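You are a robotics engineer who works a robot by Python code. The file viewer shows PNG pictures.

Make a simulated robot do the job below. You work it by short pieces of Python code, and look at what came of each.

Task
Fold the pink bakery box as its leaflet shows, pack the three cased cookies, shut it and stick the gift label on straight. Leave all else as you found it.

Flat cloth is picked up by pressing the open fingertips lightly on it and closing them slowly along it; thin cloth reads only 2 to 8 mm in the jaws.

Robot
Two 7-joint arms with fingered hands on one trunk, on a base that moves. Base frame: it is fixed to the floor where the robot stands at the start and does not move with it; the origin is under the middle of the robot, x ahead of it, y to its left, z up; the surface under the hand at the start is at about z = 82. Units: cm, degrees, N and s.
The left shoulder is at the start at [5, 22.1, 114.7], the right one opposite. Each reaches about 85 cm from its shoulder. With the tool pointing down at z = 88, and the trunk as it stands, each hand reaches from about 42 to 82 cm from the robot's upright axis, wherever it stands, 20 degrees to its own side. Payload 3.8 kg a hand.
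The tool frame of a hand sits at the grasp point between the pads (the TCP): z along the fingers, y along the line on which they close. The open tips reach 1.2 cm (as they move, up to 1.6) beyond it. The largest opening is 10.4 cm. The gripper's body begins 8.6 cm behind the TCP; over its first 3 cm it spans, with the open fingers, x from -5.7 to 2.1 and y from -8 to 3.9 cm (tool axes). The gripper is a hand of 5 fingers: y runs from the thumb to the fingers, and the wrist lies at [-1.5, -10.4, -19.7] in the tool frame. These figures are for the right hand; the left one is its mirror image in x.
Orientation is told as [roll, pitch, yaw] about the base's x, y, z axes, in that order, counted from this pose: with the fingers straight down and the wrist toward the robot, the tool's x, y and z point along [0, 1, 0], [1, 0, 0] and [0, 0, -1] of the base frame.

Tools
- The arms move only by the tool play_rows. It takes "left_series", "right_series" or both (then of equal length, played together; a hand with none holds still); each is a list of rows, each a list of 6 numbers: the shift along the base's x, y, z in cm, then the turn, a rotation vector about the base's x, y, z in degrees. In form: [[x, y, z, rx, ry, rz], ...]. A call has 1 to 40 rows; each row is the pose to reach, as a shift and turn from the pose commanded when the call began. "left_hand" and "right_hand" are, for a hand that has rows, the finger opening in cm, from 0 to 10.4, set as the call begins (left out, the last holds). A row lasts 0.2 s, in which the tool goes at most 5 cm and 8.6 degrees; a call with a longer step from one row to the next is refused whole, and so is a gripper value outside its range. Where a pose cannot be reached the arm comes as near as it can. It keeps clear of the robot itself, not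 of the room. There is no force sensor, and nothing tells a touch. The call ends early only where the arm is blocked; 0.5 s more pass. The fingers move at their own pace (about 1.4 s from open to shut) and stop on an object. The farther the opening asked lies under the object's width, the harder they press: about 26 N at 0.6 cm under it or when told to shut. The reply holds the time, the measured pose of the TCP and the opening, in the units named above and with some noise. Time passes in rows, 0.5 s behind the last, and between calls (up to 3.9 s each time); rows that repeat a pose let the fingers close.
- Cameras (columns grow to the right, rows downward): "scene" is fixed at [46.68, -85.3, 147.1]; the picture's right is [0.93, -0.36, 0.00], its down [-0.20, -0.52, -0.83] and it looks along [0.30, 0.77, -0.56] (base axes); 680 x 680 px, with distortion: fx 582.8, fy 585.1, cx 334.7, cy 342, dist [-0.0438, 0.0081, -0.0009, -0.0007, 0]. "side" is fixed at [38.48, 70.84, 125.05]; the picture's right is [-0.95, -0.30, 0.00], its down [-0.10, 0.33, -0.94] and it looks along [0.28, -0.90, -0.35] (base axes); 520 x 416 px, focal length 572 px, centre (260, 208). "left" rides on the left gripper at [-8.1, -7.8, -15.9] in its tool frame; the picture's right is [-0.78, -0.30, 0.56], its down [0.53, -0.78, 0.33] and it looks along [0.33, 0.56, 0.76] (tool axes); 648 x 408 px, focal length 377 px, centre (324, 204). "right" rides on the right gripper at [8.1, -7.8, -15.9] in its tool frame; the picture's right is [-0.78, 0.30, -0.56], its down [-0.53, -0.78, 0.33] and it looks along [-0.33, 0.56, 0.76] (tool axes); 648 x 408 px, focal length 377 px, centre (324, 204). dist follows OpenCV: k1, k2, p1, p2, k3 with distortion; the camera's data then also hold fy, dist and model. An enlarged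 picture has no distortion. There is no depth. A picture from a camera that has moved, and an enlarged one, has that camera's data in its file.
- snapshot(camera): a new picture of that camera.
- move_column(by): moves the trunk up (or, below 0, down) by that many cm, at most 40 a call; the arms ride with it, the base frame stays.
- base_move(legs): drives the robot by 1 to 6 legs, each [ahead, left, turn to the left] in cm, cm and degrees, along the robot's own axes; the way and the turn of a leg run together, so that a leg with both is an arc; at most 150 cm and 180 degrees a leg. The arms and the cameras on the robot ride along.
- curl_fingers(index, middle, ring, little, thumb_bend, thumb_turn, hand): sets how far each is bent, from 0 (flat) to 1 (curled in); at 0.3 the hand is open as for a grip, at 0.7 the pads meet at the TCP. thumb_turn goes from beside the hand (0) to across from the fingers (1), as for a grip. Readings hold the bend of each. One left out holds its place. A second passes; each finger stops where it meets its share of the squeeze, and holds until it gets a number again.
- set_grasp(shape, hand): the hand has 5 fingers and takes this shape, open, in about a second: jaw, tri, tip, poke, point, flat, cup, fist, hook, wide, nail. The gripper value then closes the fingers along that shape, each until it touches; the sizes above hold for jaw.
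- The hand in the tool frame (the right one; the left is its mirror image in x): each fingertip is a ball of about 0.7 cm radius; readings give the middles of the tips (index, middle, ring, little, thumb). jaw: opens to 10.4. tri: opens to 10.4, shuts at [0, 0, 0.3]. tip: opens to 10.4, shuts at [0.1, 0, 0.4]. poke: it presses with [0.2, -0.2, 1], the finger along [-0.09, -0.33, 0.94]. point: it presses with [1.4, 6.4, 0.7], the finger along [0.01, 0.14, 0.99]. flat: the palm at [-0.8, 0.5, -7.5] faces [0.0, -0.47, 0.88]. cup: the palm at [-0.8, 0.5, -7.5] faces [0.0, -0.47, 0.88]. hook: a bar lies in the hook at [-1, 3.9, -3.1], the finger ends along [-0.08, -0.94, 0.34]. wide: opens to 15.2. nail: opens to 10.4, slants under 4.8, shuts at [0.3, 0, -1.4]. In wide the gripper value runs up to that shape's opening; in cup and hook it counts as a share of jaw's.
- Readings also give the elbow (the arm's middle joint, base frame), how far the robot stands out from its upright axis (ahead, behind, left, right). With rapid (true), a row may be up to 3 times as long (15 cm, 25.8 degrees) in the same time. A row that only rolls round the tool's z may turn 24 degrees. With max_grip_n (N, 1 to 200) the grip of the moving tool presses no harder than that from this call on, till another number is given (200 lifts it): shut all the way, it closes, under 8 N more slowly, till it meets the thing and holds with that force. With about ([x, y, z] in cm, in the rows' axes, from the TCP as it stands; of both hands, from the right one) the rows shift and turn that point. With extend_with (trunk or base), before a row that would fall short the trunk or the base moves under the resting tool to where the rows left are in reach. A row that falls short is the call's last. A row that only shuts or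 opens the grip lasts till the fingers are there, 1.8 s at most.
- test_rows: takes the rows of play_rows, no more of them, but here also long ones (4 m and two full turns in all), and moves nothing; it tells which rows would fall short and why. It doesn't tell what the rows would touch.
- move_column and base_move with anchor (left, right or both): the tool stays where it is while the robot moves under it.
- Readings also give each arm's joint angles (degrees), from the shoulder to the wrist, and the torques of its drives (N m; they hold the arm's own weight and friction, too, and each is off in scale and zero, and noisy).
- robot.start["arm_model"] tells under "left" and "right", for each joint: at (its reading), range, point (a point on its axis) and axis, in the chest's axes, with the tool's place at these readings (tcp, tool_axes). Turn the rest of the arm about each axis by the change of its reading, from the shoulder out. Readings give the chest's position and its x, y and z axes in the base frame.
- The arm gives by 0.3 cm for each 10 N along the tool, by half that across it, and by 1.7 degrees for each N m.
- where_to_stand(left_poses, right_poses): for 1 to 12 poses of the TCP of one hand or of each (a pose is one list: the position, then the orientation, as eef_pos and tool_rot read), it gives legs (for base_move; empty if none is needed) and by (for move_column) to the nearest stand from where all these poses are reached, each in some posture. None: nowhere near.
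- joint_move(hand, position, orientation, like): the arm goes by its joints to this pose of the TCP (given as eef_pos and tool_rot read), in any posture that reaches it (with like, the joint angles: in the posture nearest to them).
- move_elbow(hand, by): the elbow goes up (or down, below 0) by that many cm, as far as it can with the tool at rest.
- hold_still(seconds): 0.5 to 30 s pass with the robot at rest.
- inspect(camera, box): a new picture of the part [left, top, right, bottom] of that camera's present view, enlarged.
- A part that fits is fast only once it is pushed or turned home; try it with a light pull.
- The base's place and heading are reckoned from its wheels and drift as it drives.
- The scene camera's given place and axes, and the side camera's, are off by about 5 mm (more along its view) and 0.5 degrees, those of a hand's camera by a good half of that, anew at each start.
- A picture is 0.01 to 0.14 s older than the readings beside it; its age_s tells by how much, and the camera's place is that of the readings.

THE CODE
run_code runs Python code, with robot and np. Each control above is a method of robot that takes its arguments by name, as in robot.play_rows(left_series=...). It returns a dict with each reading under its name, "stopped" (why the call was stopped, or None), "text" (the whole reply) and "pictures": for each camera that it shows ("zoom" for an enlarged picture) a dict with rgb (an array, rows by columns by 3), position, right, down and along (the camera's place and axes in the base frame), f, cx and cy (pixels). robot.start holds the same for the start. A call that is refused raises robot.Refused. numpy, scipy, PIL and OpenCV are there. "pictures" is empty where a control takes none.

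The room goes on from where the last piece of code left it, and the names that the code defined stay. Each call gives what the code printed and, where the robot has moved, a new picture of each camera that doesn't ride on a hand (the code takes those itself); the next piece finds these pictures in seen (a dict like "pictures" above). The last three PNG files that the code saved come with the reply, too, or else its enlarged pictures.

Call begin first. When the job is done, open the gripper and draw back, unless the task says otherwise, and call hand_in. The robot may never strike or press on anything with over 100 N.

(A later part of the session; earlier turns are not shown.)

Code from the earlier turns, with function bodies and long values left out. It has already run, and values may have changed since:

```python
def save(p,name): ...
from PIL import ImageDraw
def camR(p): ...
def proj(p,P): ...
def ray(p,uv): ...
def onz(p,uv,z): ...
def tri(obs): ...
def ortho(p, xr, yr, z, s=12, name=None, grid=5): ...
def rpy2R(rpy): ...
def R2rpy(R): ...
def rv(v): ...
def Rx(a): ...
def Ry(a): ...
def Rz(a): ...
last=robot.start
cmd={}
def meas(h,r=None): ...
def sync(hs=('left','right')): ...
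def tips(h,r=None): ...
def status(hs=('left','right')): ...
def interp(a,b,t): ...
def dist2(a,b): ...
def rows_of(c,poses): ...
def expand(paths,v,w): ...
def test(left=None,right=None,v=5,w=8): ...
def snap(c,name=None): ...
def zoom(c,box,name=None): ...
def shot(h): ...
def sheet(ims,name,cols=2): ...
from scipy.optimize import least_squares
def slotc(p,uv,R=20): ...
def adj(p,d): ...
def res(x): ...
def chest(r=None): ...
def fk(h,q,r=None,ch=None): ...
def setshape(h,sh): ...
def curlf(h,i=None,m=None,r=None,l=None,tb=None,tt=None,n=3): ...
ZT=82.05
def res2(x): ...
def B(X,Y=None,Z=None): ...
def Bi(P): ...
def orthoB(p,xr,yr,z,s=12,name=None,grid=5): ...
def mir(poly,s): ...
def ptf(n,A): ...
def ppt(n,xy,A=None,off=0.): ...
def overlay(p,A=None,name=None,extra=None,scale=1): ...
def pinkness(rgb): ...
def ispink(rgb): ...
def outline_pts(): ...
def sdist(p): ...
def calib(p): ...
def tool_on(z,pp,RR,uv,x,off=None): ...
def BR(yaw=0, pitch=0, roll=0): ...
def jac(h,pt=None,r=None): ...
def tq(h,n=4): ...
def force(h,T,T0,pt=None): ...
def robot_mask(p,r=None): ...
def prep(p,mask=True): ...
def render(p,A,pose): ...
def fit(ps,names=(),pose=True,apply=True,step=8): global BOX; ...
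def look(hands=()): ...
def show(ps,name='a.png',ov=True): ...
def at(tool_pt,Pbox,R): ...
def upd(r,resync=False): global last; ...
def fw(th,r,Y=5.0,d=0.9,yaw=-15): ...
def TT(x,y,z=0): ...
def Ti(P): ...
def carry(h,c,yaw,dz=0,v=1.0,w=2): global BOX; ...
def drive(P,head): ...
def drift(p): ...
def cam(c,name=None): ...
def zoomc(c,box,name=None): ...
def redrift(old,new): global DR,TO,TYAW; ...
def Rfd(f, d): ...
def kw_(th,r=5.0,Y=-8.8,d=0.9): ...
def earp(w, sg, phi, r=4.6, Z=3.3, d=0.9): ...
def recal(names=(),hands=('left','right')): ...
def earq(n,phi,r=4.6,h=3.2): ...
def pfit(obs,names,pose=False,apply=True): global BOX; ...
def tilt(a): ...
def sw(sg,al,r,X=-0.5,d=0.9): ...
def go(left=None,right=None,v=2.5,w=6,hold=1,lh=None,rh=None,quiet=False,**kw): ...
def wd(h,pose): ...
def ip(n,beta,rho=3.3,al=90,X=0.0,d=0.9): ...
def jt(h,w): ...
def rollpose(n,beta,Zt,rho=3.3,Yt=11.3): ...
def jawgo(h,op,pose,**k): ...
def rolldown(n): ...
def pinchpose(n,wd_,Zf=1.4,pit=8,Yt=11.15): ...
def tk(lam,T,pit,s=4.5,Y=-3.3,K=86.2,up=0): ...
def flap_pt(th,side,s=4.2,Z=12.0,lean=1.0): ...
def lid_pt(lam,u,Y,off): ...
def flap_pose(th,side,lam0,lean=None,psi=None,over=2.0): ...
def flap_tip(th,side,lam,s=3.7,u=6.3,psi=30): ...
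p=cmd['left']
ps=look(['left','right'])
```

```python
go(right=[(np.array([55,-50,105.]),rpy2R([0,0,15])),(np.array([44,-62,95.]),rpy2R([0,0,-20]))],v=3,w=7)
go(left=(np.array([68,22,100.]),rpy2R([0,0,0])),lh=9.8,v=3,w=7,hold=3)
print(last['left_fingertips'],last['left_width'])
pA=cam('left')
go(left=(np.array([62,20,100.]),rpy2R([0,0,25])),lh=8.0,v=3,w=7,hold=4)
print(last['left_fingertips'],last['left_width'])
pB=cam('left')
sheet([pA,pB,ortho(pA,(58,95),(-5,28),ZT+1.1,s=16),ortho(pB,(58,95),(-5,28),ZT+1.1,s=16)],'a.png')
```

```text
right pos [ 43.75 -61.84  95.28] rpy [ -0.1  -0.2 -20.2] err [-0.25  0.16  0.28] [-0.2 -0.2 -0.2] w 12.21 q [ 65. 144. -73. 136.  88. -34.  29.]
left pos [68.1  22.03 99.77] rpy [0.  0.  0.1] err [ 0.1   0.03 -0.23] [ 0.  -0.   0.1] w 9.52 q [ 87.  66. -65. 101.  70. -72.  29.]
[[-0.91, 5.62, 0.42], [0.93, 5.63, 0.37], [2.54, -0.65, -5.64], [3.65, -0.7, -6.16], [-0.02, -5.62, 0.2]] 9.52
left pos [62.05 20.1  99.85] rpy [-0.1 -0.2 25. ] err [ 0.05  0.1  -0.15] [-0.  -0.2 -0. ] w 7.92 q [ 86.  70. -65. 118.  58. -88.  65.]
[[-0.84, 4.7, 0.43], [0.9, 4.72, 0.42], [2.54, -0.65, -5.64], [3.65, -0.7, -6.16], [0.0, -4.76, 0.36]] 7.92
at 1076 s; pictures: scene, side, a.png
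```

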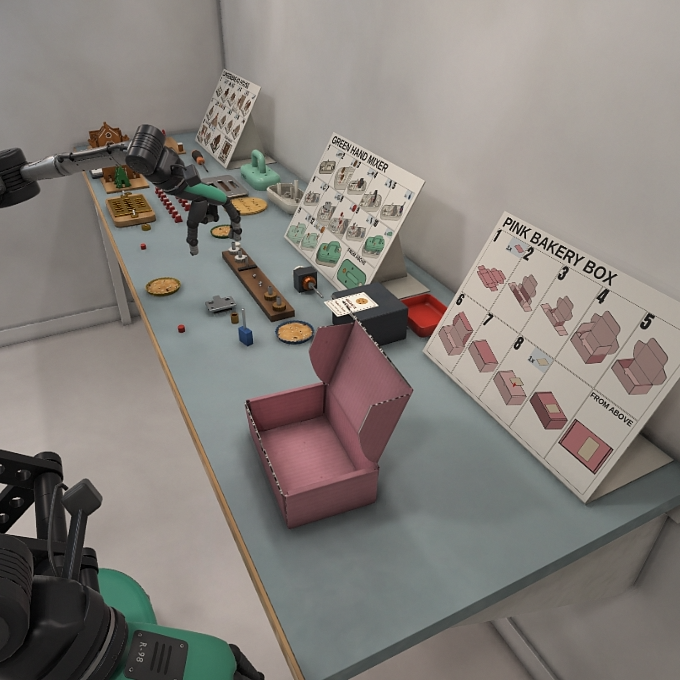

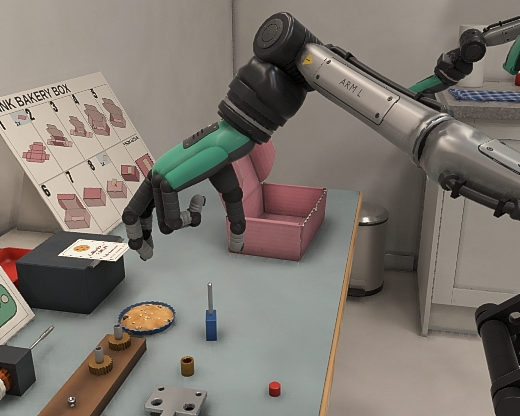

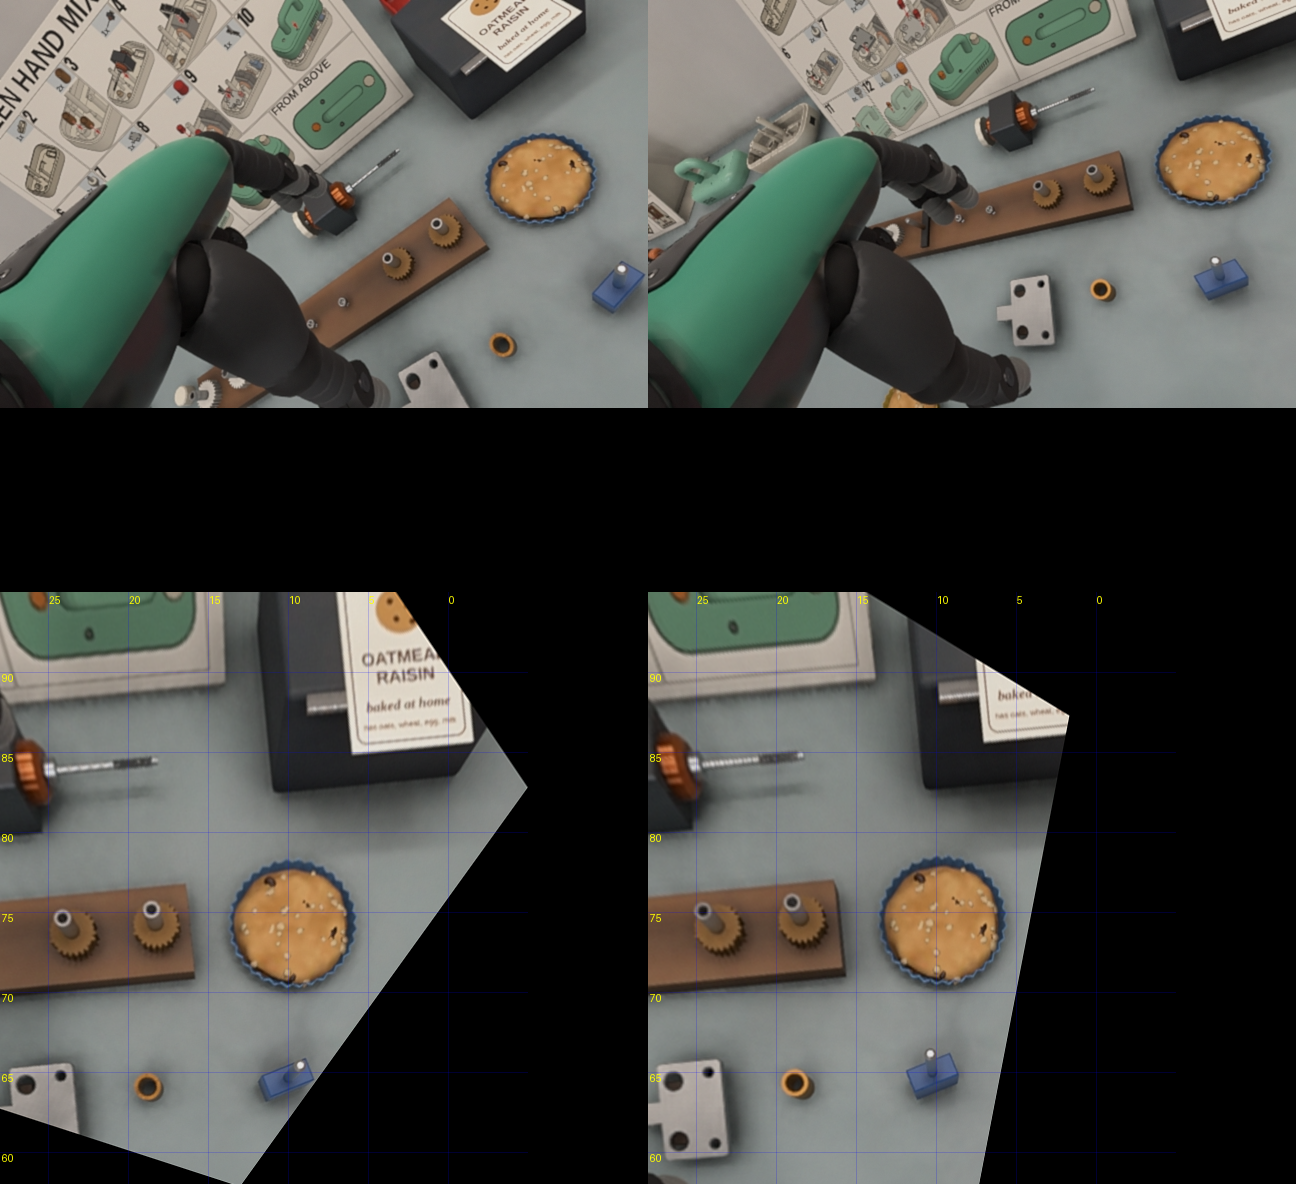

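```python
def cookie_fit(p,c0,col,hz=1.15,name=None):
    s=25; xr=(c0[0]-6,c0[0]+6); yr=(c0[1]-6,c0[1]+6)
    I=ortho(p,xr,yr,ZT+hz,s=s,grid=0); a=np.array(I).astype(float)
    d=ImageDraw.Draw(I); u=v=6*s
    d.ellipse([u-3.95*s,v-3.95*s,u+3.95*s,v+3.95*s],outline=(255,0,255)); d.line([u-8,v,u+8,v],fill=(255,0,255)); d.line([u,v-8,u,v+8],fill=(255,0,255))
    return I.resize((450,450))
def gop(h,pose,n=2,**k):
    go(**{h:pose},quiet=True,**k)
    for i in range(n):
        m=meas(h); e=pose[0]-m[0]
        if np.abs(e).max()<0.08: break
        go(**{h:(cmd[h][0]+np.clip(e,-0.5,0.5),cmd[h][1])},quiet=True,v=1,hold=1)
    print(h,'at',meas(h)[0].round(2),'want',np.round(pose[0],2))
CB=np.array([74.25,9.72]); Rk=rpy2R([0,0,35])
go(left=(np.array([*CB,ZT+14]),Rk),lh=10.0,v=2.5,w=6,quiet=True)
p1=cam('left')
gop('left',(np.array([*CB,ZT+5]),Rk),v=1.2)
p2=cam('left'); z=zoomc('side',[90,230,250,358]); z2=zoomc('scene',[235,270,355,390])
sheet([p2,z,np.hstack([np.array(cookie_fit(p,CB,'b').resize((300,300))) for p in (p1,p2)]),np.vstack([np.hstack([np.array(cookie_fit(p,CB,'b').resize((300,300))) for p in q]) for q in ((pA,pB),(z,z2))])],'a.png')
```

```text
left at [74.26  9.59 86.93] want [74.25  9.72 87.05]
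at 1081 s; pictures: scene, side, a.png
```

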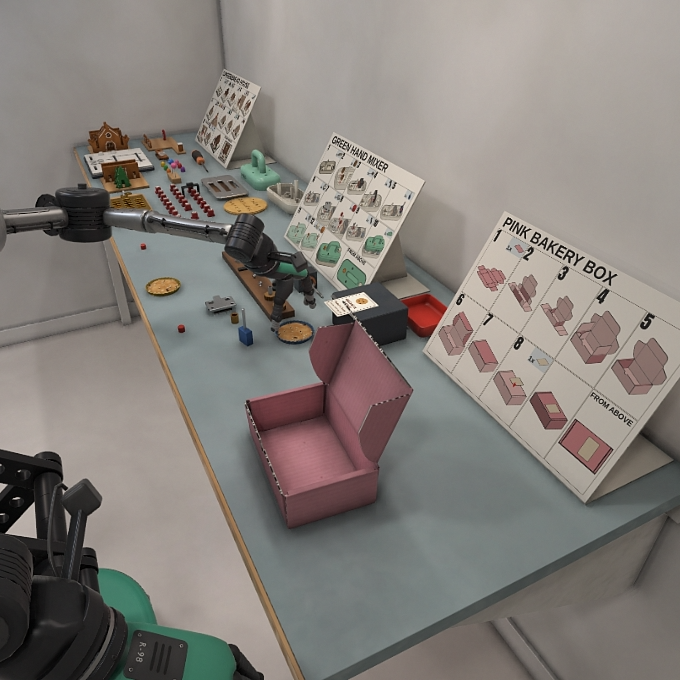

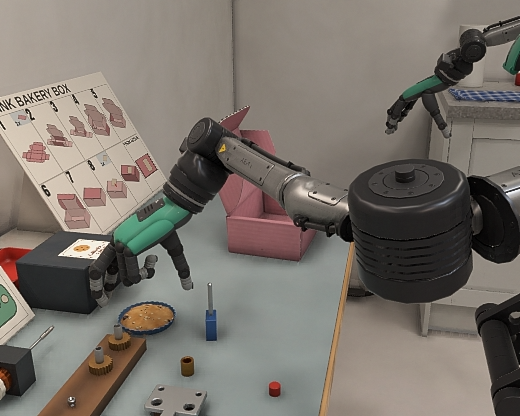

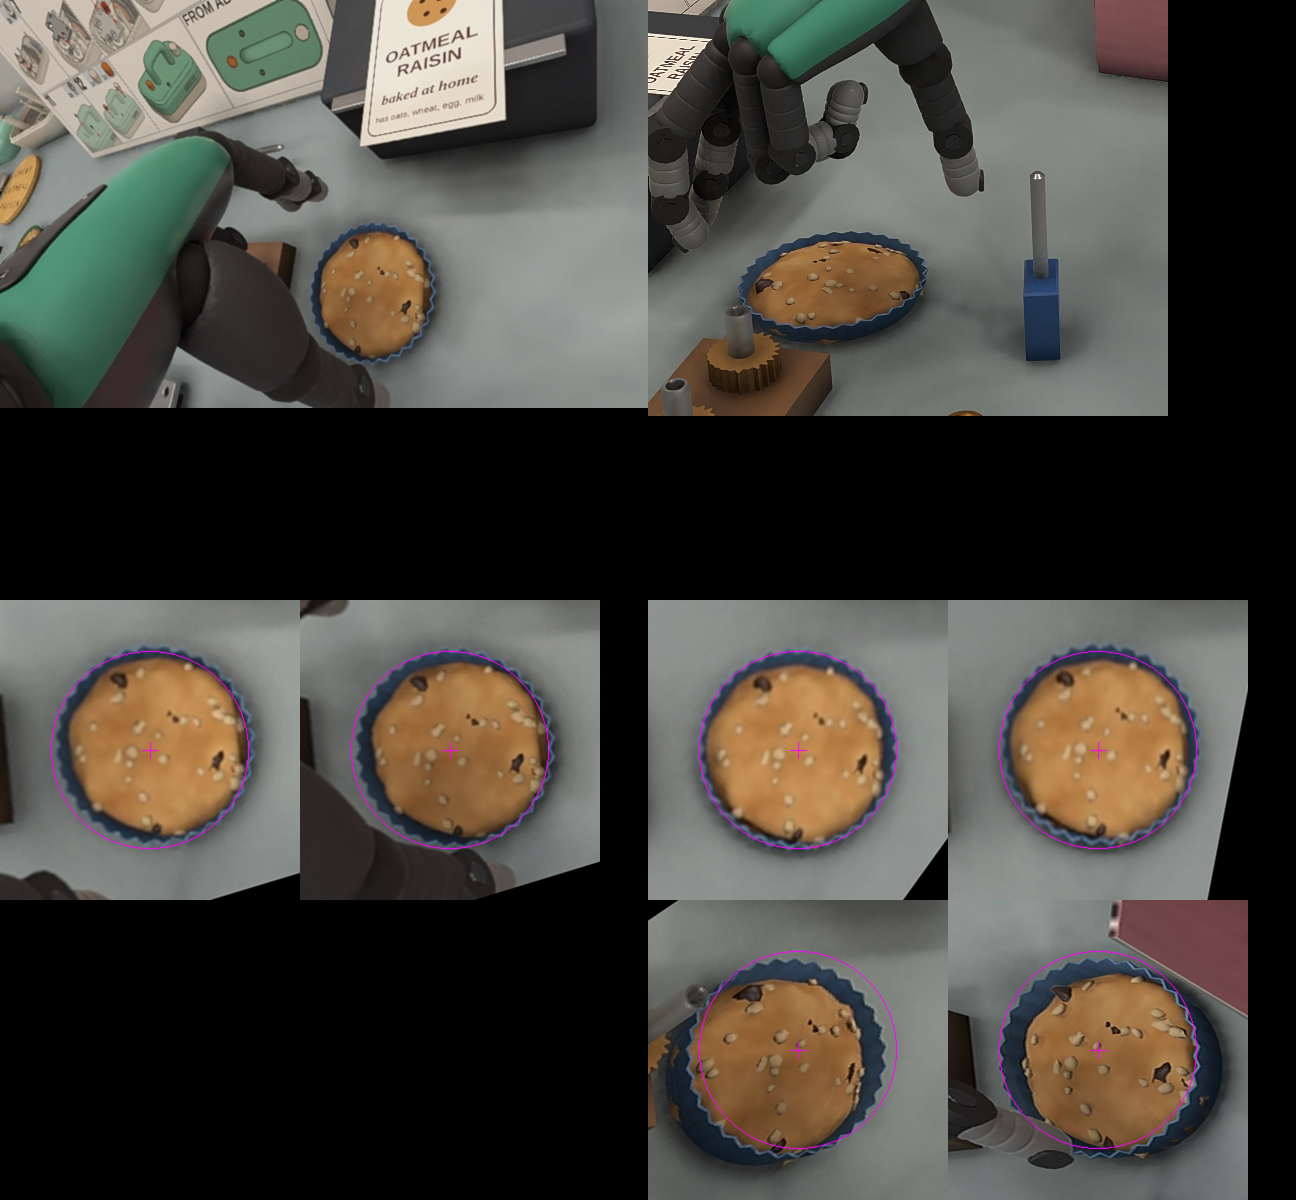

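```python
CB=np.array([74.33,9.57])
gop('left',(np.array([*CB,ZT+2.2]),Rk),v=0.8,n=1)
e=cmd['left'][0]-meas('left')[0]
go(left=(np.array([*CB,ZT+1.28])+e,Rk),v=0.4,hold=2)
print((np.array(tips('left'))-[0,0,ZT]).round(2))
go(left=cmd['left'],lh=0,max_grip_n=5,hold=10)
print((np.array(tips('left'))-[0,0,ZT]).round(2))
p=cmd['left']
go(left=(p[0]+[0,0,3.5],p[1]),v=0.6,hold=2)
p2=cam('left'); z=zoomc('side',[90,250,210,346]); z2=zoomc('scene',[255,280,335,360])
sheet([p2,z,z2],'a.png')
```

```text
left at [74.32  9.57 84.58] want [74.33  9.57 84.25]
left pos [74.37  9.66 83.14] rpy [-0.2  0.  35. ] err [ 0.07  0.08 -0.16] [-0.2 -0.1  0. ] w 9.54 q [ 79.  35. -79.  84.  37. -81.  83.]
[[79.23 11.99  0.55]
 [78.48 13.74  0.67]
 [72.37 11.38  6.72]
 [71.69 12.27  7.24]
 [69.54  6.35  0.87]]
left pos [74.39  9.66 83.15] rpy [-0.2 -0.1 35. ] err [ 0.09  0.08 -0.15] [-0.1 -0.2 -0. ] w 7.79 q [ 79.  35. -79.  84.  37. -81.  83.]
[[78.87 11.79  0.55]
 [77.71 13.09  0.73]
 [72.44 11.45  7.42]
 [71.7  12.23  7.93]
 [70.94  7.29  0.75]]
left pos [74.28  9.6  86.75] rpy [-0.2  0.  35. ] err [-0.02  0.02 -0.05] [-0.2 -0.1  0. ] w 7.78 q [ 82.  36. -78.  86.  40. -84.  81.]
at 1089 s; pictures: scene, side, a.png
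```

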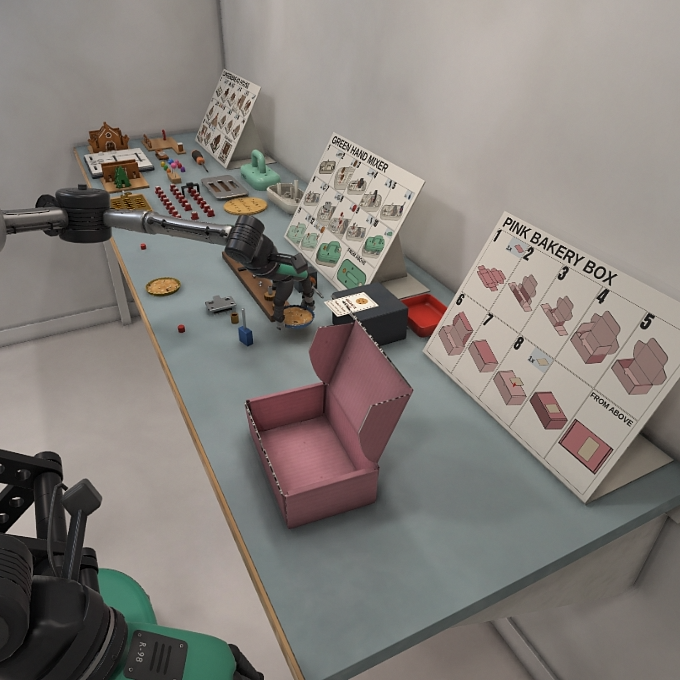

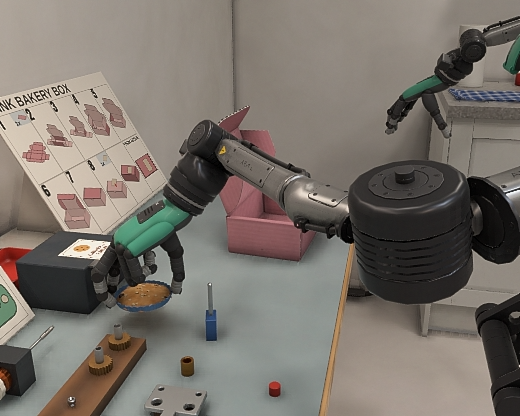

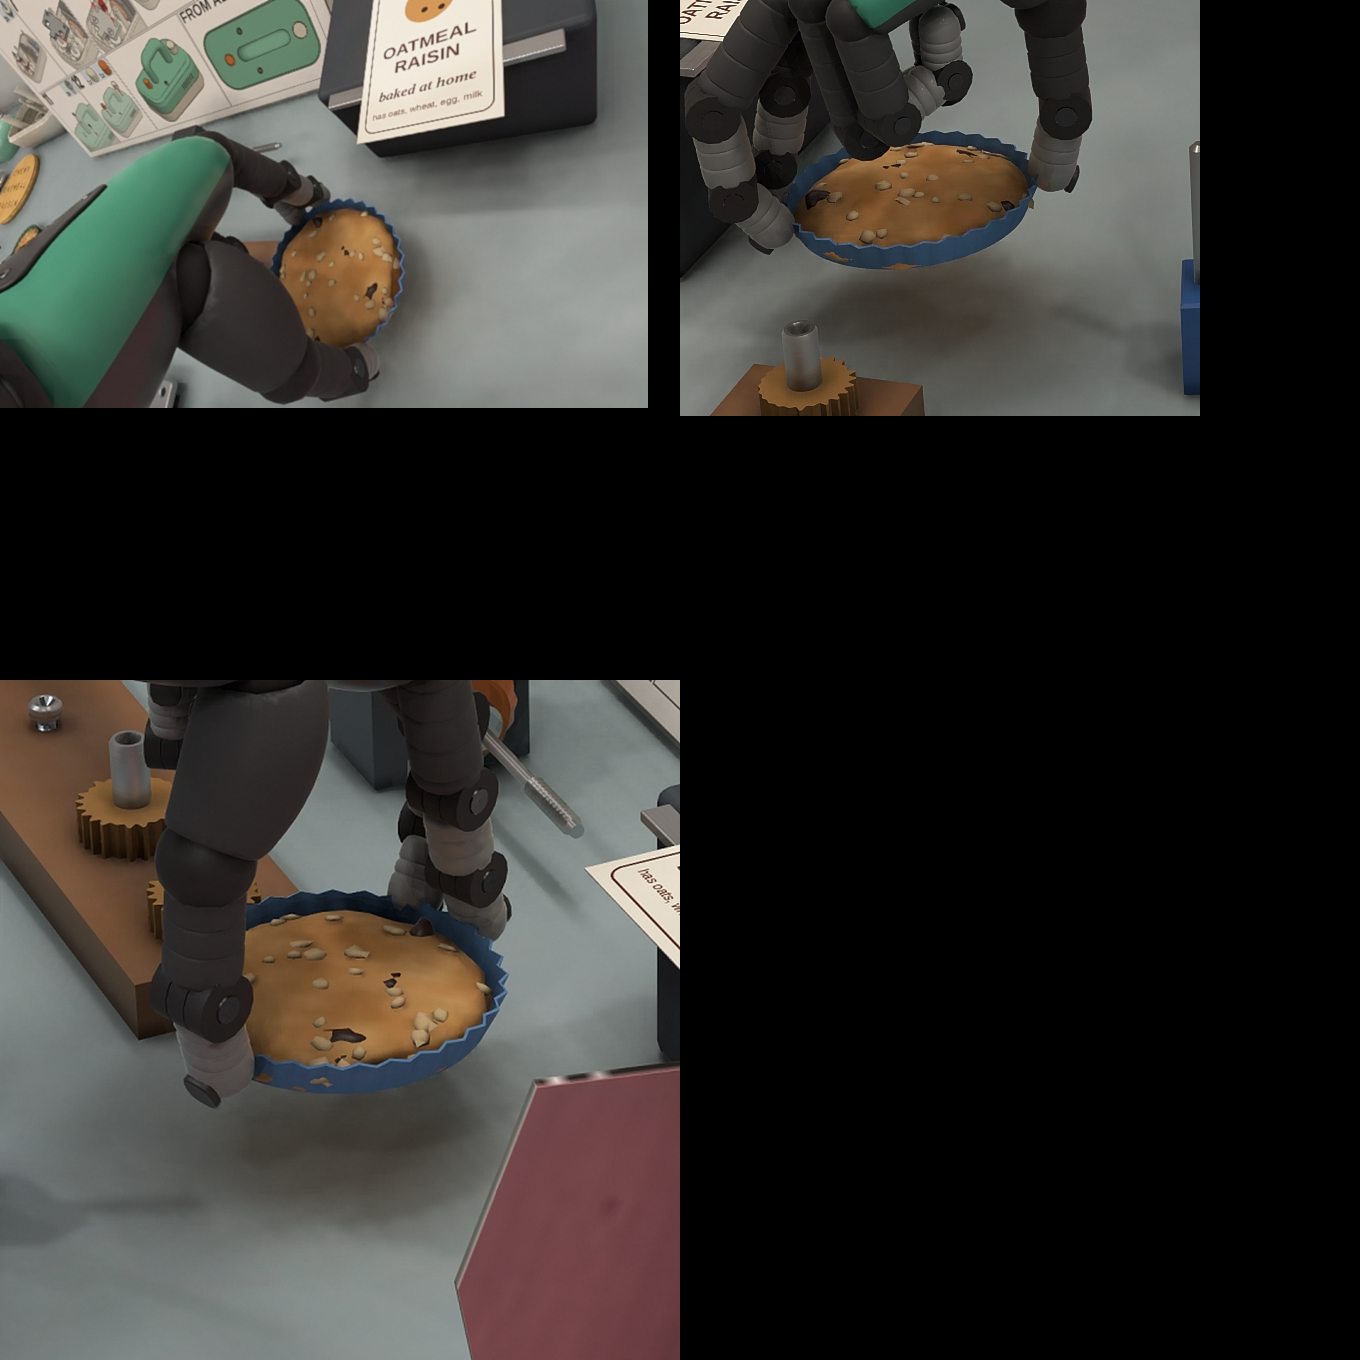

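```python
def held_centre(h,r=4.55):
    t=np.array(last[h+'_fingertips'])[[0,1,4]]
    s=least_squares(lambda x:np.r_[np.linalg.norm(t[:,:2]-x,axis=1)-r,0.15*x[0]],[0,0]); return s.x
def held_view(h,c,zrim,p=None):
    p=cam(h) if p is None else p
    m=meas(h); P=m[0]+m[1]@np.array([c[0],c[1],zrim])
    return cookie_fit(p,P[:2],'b',hz=P[2]-ZT)
hc=held_centre('left'); print(hc)
p=cmd['left']
go(left=[(np.array([73,9.6,ZT+13]),Rk),(np.array([63,0,ZT+15]),rpy2R([0,0,-5])),(B(-6,14,14),BR(-40,0))],v=2,w=5,quiet=True)
v1=held_view('left',hc,-0.05)
Rp=BR(-55,0)
def place_pose(X,Y,Zb,hc,dz,R): return at([hc[0],hc[1],dz],[X,Y,Zb],R)
go(left=[place_pose(-2.5,3,10.5,hc,1.10,Rp),place_pose(0,0,8.5,hc,1.10,Rp)],v=1.5,w=4,quiet=True)
gop('left',place_pose(0,0,2.0,hc,1.10,Rp),v=1.0,n=1)
print(last['left_width'])
ps=look(['left']); sheet([overlay(ps[0]),overlay(ps[1]),overlay(ps[2]),v1],'a.png')
```

```text
[-0.303  0.316]
left at [ 65.43 -25.35  85.3 ] want [ 65.42 -25.21  85.15]
7.76
at 1098 s; pictures: scene, side, a.png
```

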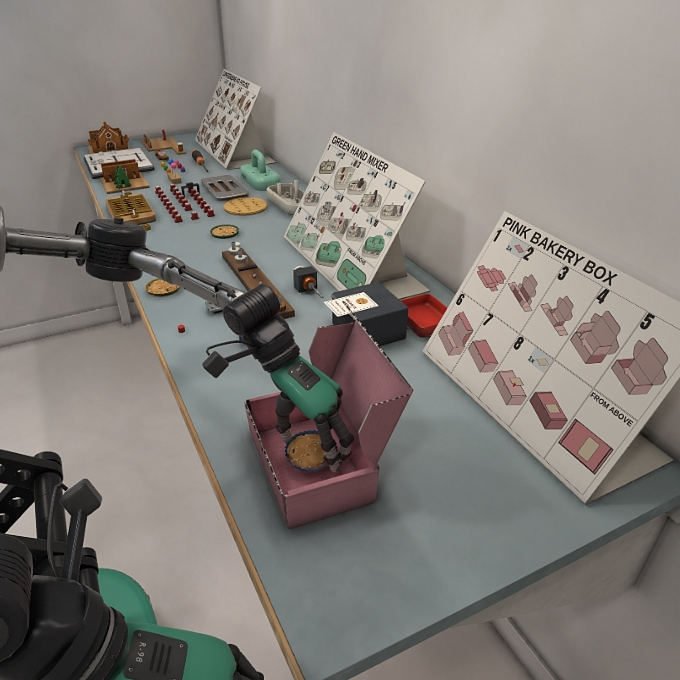

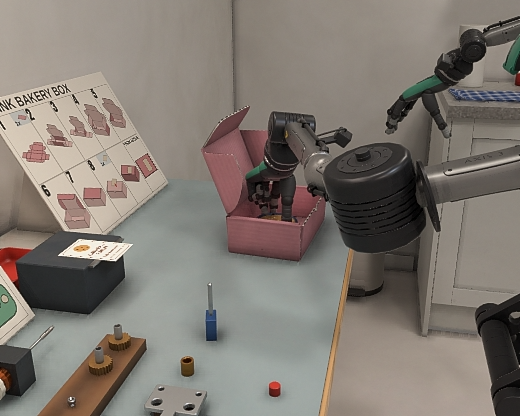

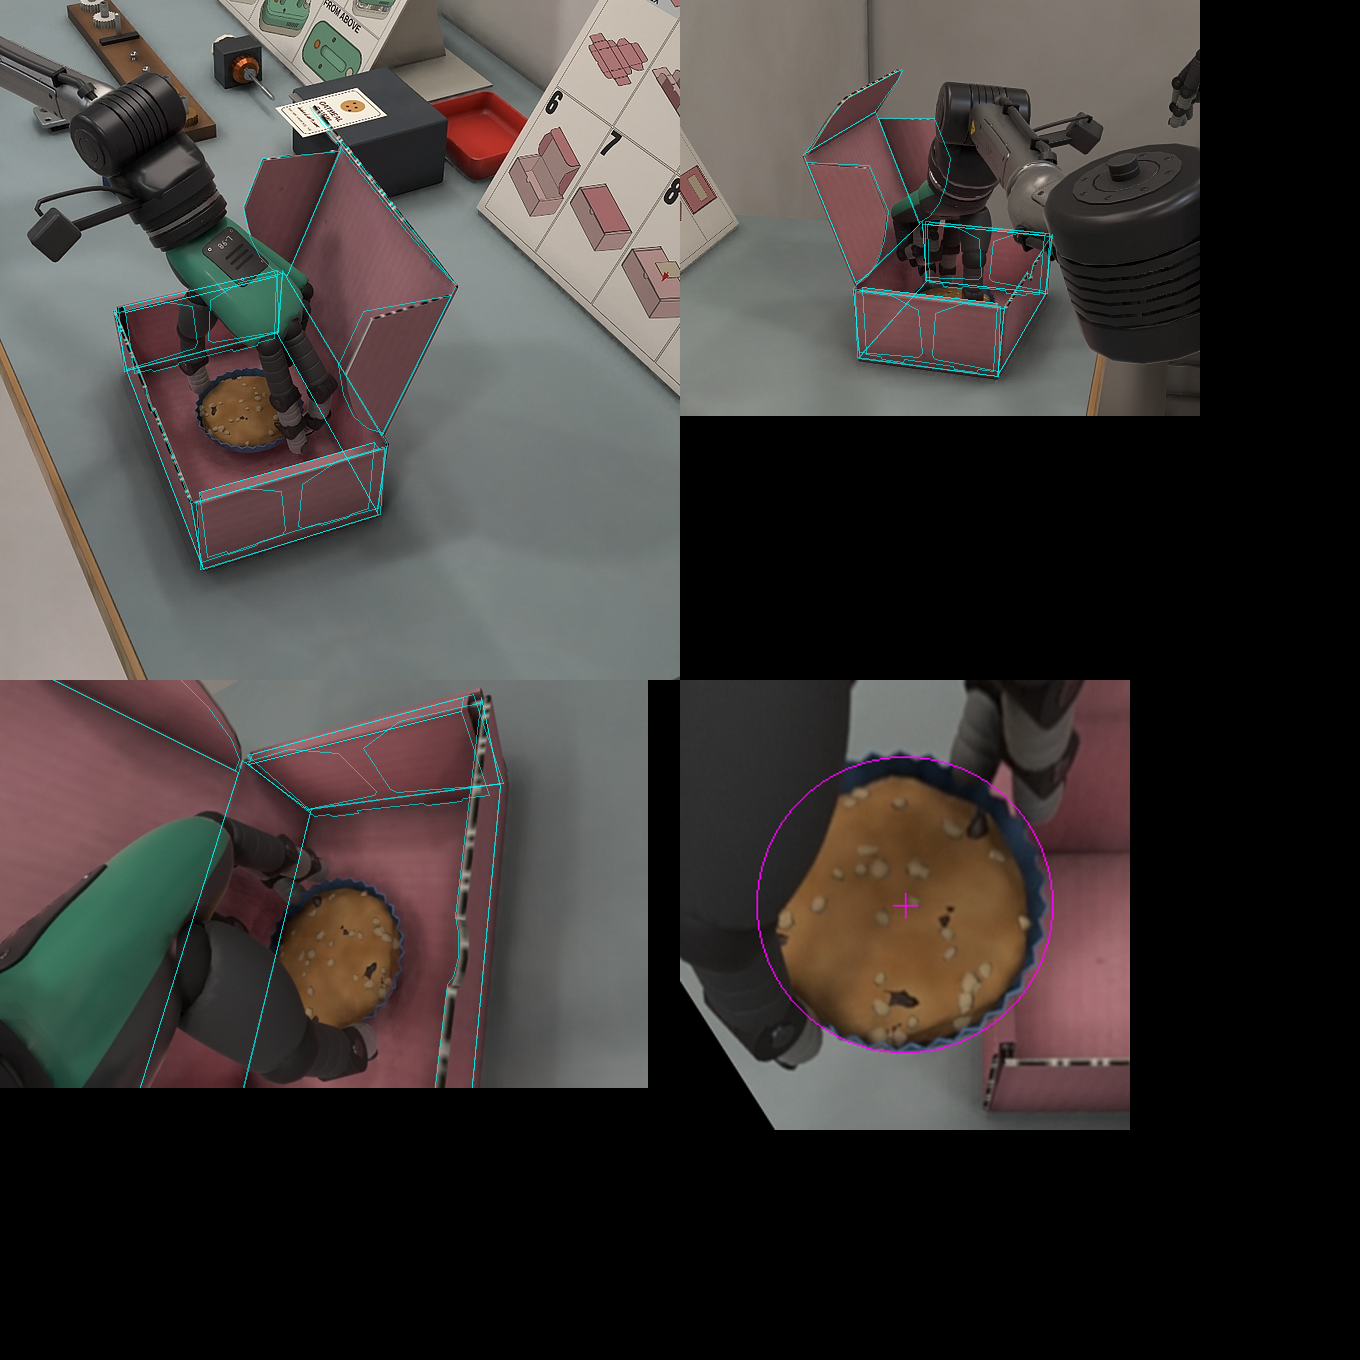

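```python
def put(h,X,Y,Zb,hc,dz,R,op=9.0):
    tgt=place_pose(X,Y,Zb,hc,dz,R)
    e=cmd[h][0]-meas(h)[0]; e[2]=np.clip(e[2],-0.1,0.15)
    go(**{h:(tgt[0]+e+[0,0,0.6],R)},v=0.6,hold=1,quiet=True)
    e=cmd[h][0]-meas(h)[0]; e[2]=np.clip(e[2],-0.1,0.2)
    go(**{h:(tgt[0]+e,R)},v=0.2,hold=2,quiet=True)
    print('put err',(meas(h)[0]-tgt[0]).round(2),last[h+'_width'])
    go(**{h:cmd[h],h[0]+'h':op},hold=5,quiet=True)
    print(last[h+'_width'],Bi(np.array(tips(h))).round(2)[[0,1,4]])
    p=cmd[h]
    go(**{h:[(p[0]+[0,0,3],R),(B(-0.5,0.5,9),R),(B(-3,3,13),R)]},v=1.0,quiet=True)
put('left',0,0,0.27,hc,1.10,Rp)
ps=look(['left']); fit(ps,[]); 
sheet([overlay(ps[0]),overlay(ps[1]),overlay(ps[2]),cookie_fit(ps[2],B(0,0,0)[:2],'b',hz=1.4)],'a.png')
```

```text
put err [-0.02  0.01  0.  ] 7.72
8.95 [[ 2.37 -4.28  1.  ]
 [ 3.86 -3.54  0.94]
 [-2.97  4.74  1.04]]
pose [ 65.26 -25.71   0.53] {}
at 1106 s; pictures: scene, side, a.png
```

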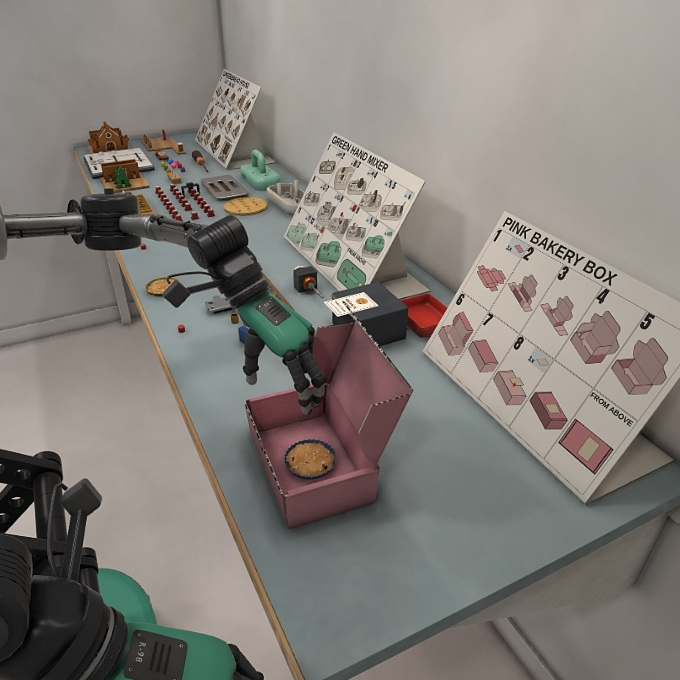

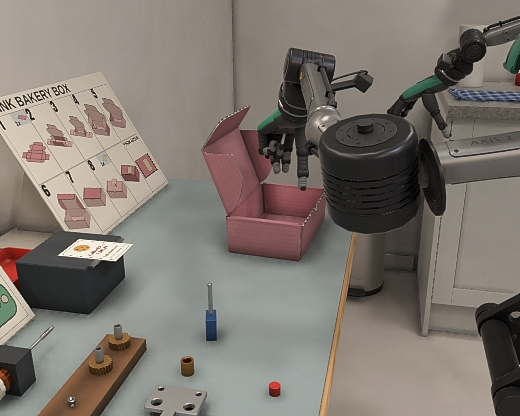

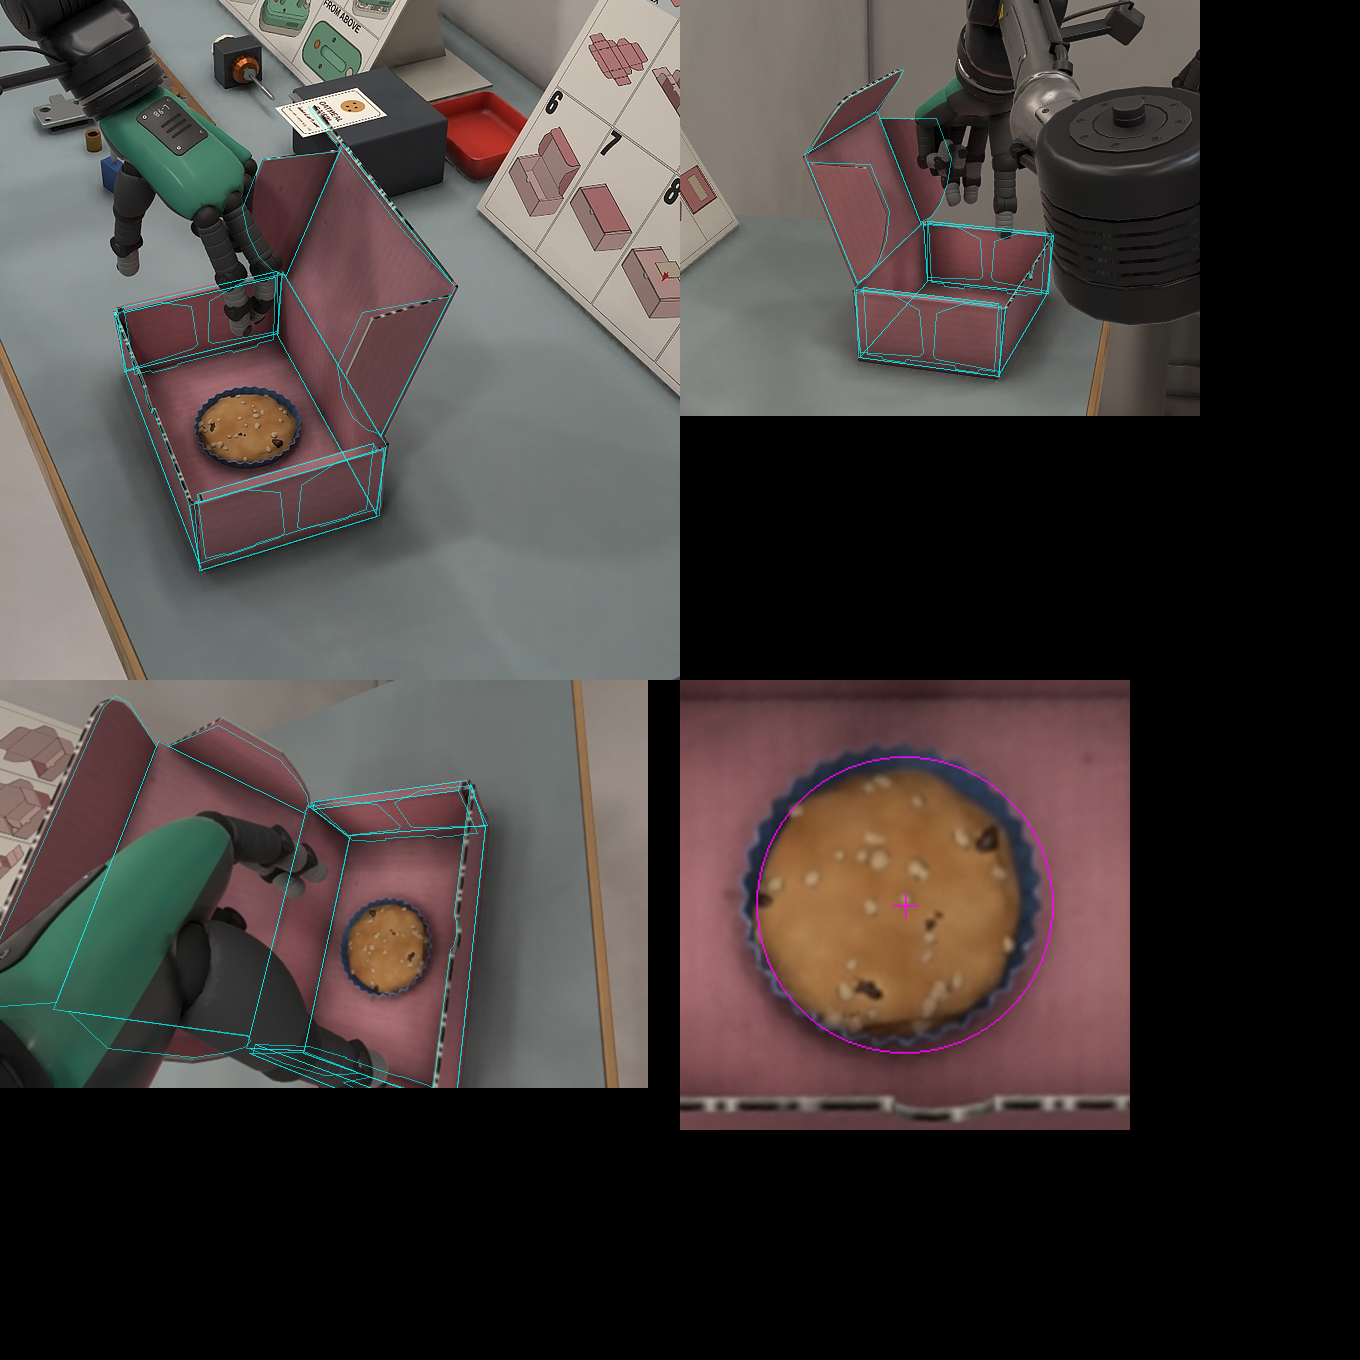

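```python
C1=np.array([0.25,0.35])
go(left=[(B(-7,16,16),BR(-35,0)),(np.array([56,15,99.]),rpy2R([0,0,0])),(np.array([51,46,97.]),rpy2R([0,0,25]))],lh=10,v=3,w=7,hold=3)
pA=cam('left')
CG=np.array([52.,42.]); z2=zoomc('scene',[122,246,202,326])
sheet([pA,ortho(pA,(42,68),(26,58),ZT+1.15,s=18),cookie_fit(pA,CG,'g'),z2],'a.png')
```

```text
left pos [51.14 46.01 96.86] rpy [-0.1  0.  24.8] err [ 0.14  0.01 -0.14] [-0.1 -0.  -0.2] w 9.71 q [ 79. 108. -70. 107.  81. -55.  26.]
at 1112 s; pictures: scene, side, a.png
```

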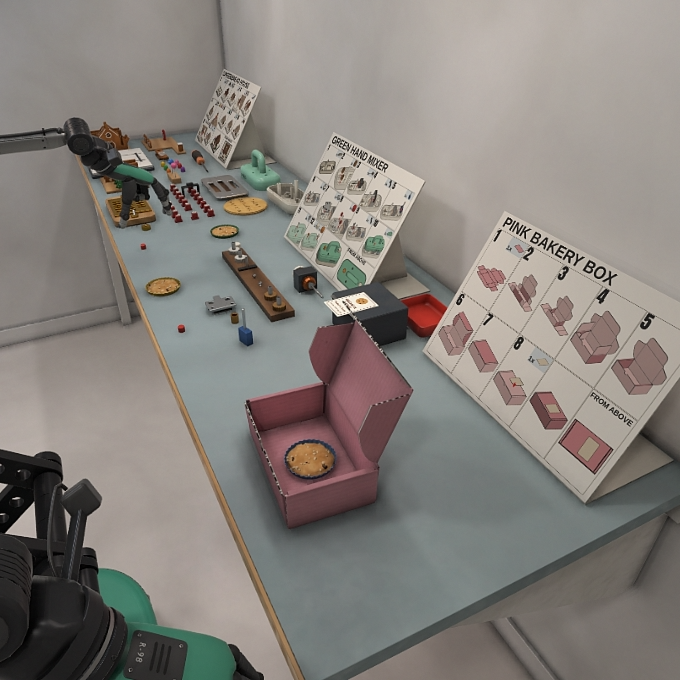

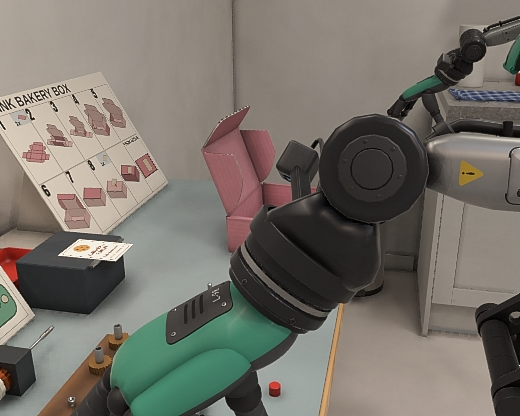

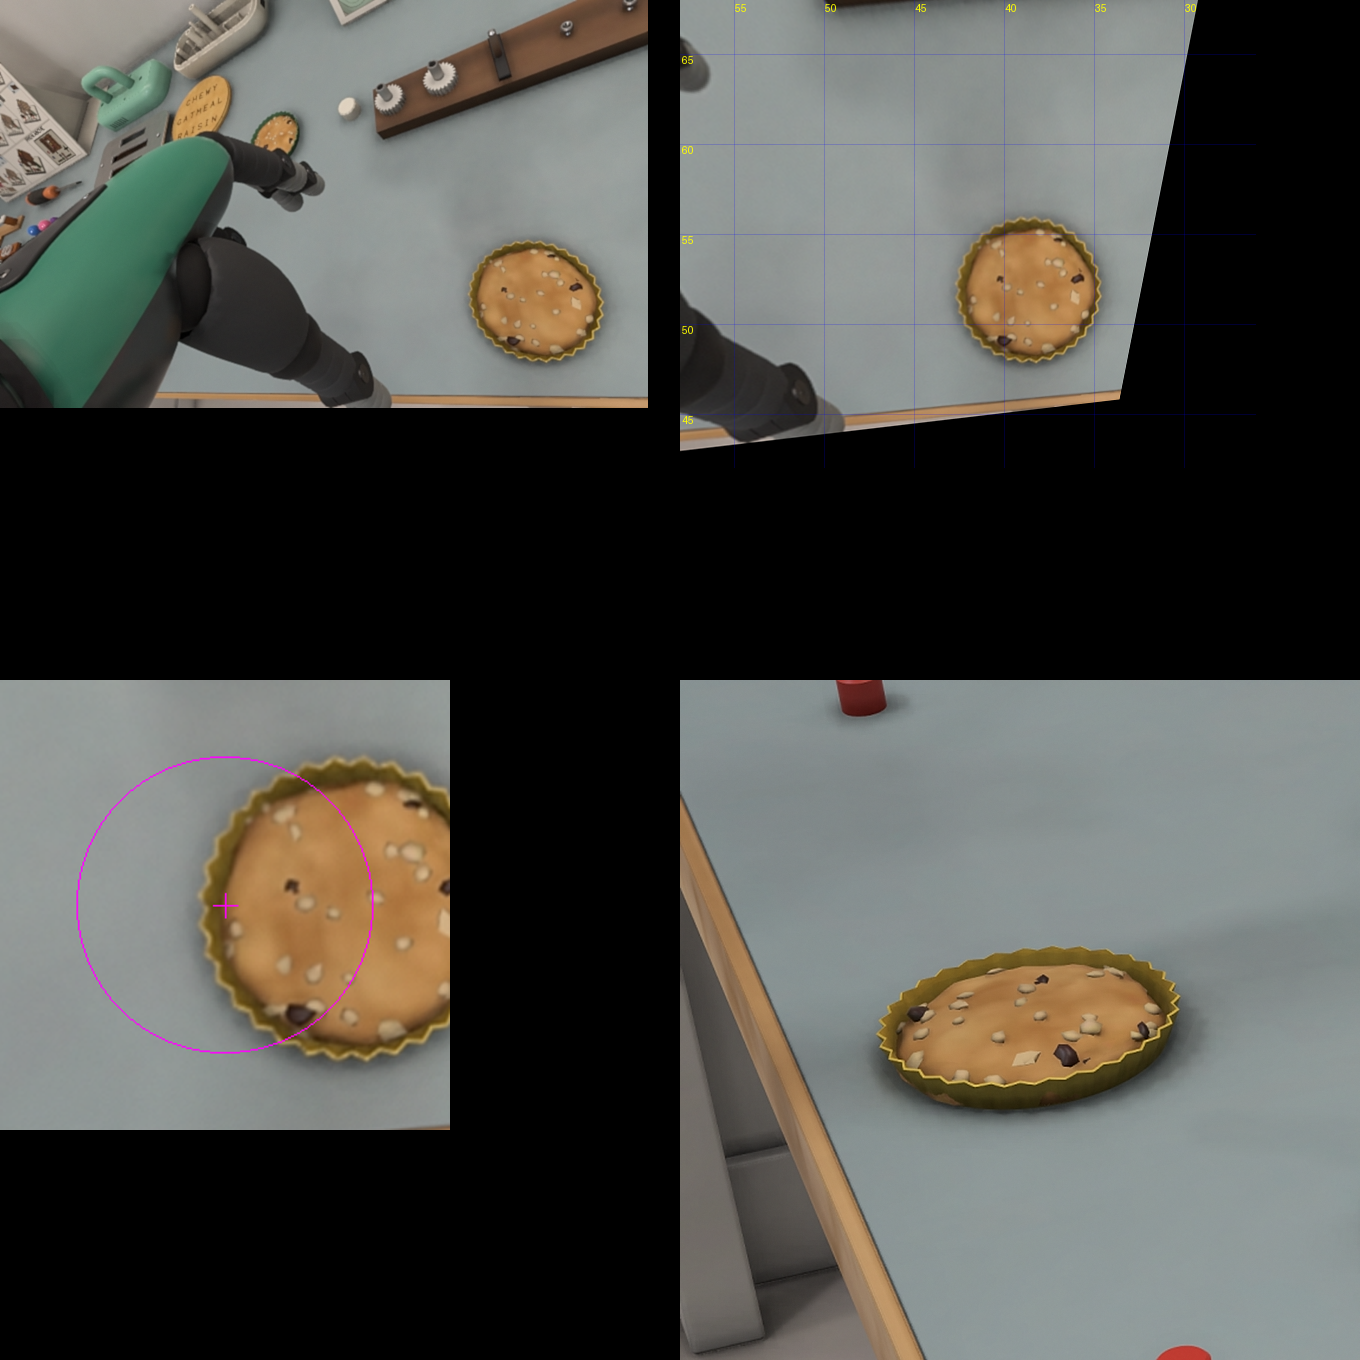

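```python
print(onz(pA,np.array([[276,137]]),ZT+1.1).round(1))
CG=np.array([51.9,38.65]); Rk=rpy2R([0,0,42])
go(left=(np.array([*CG,ZT+11]),Rk),lh=10.0,v=2.5,w=6,quiet=True)
p1=cam('left')
gop('left',(np.array([*CG,ZT+4]),Rk),v=1.2,n=1)
p2=cam('left')
sheet([p1,p2,cookie_fit(p1,CG,'g'),cookie_fit(p2,CG,'g')],'a.png')
```

```text
[[72.  64.2 83.1]]
left at [51.83 38.66 86.15] want [51.9  38.65 86.05]
at 1115 s; pictures: scene, side, a.png
```

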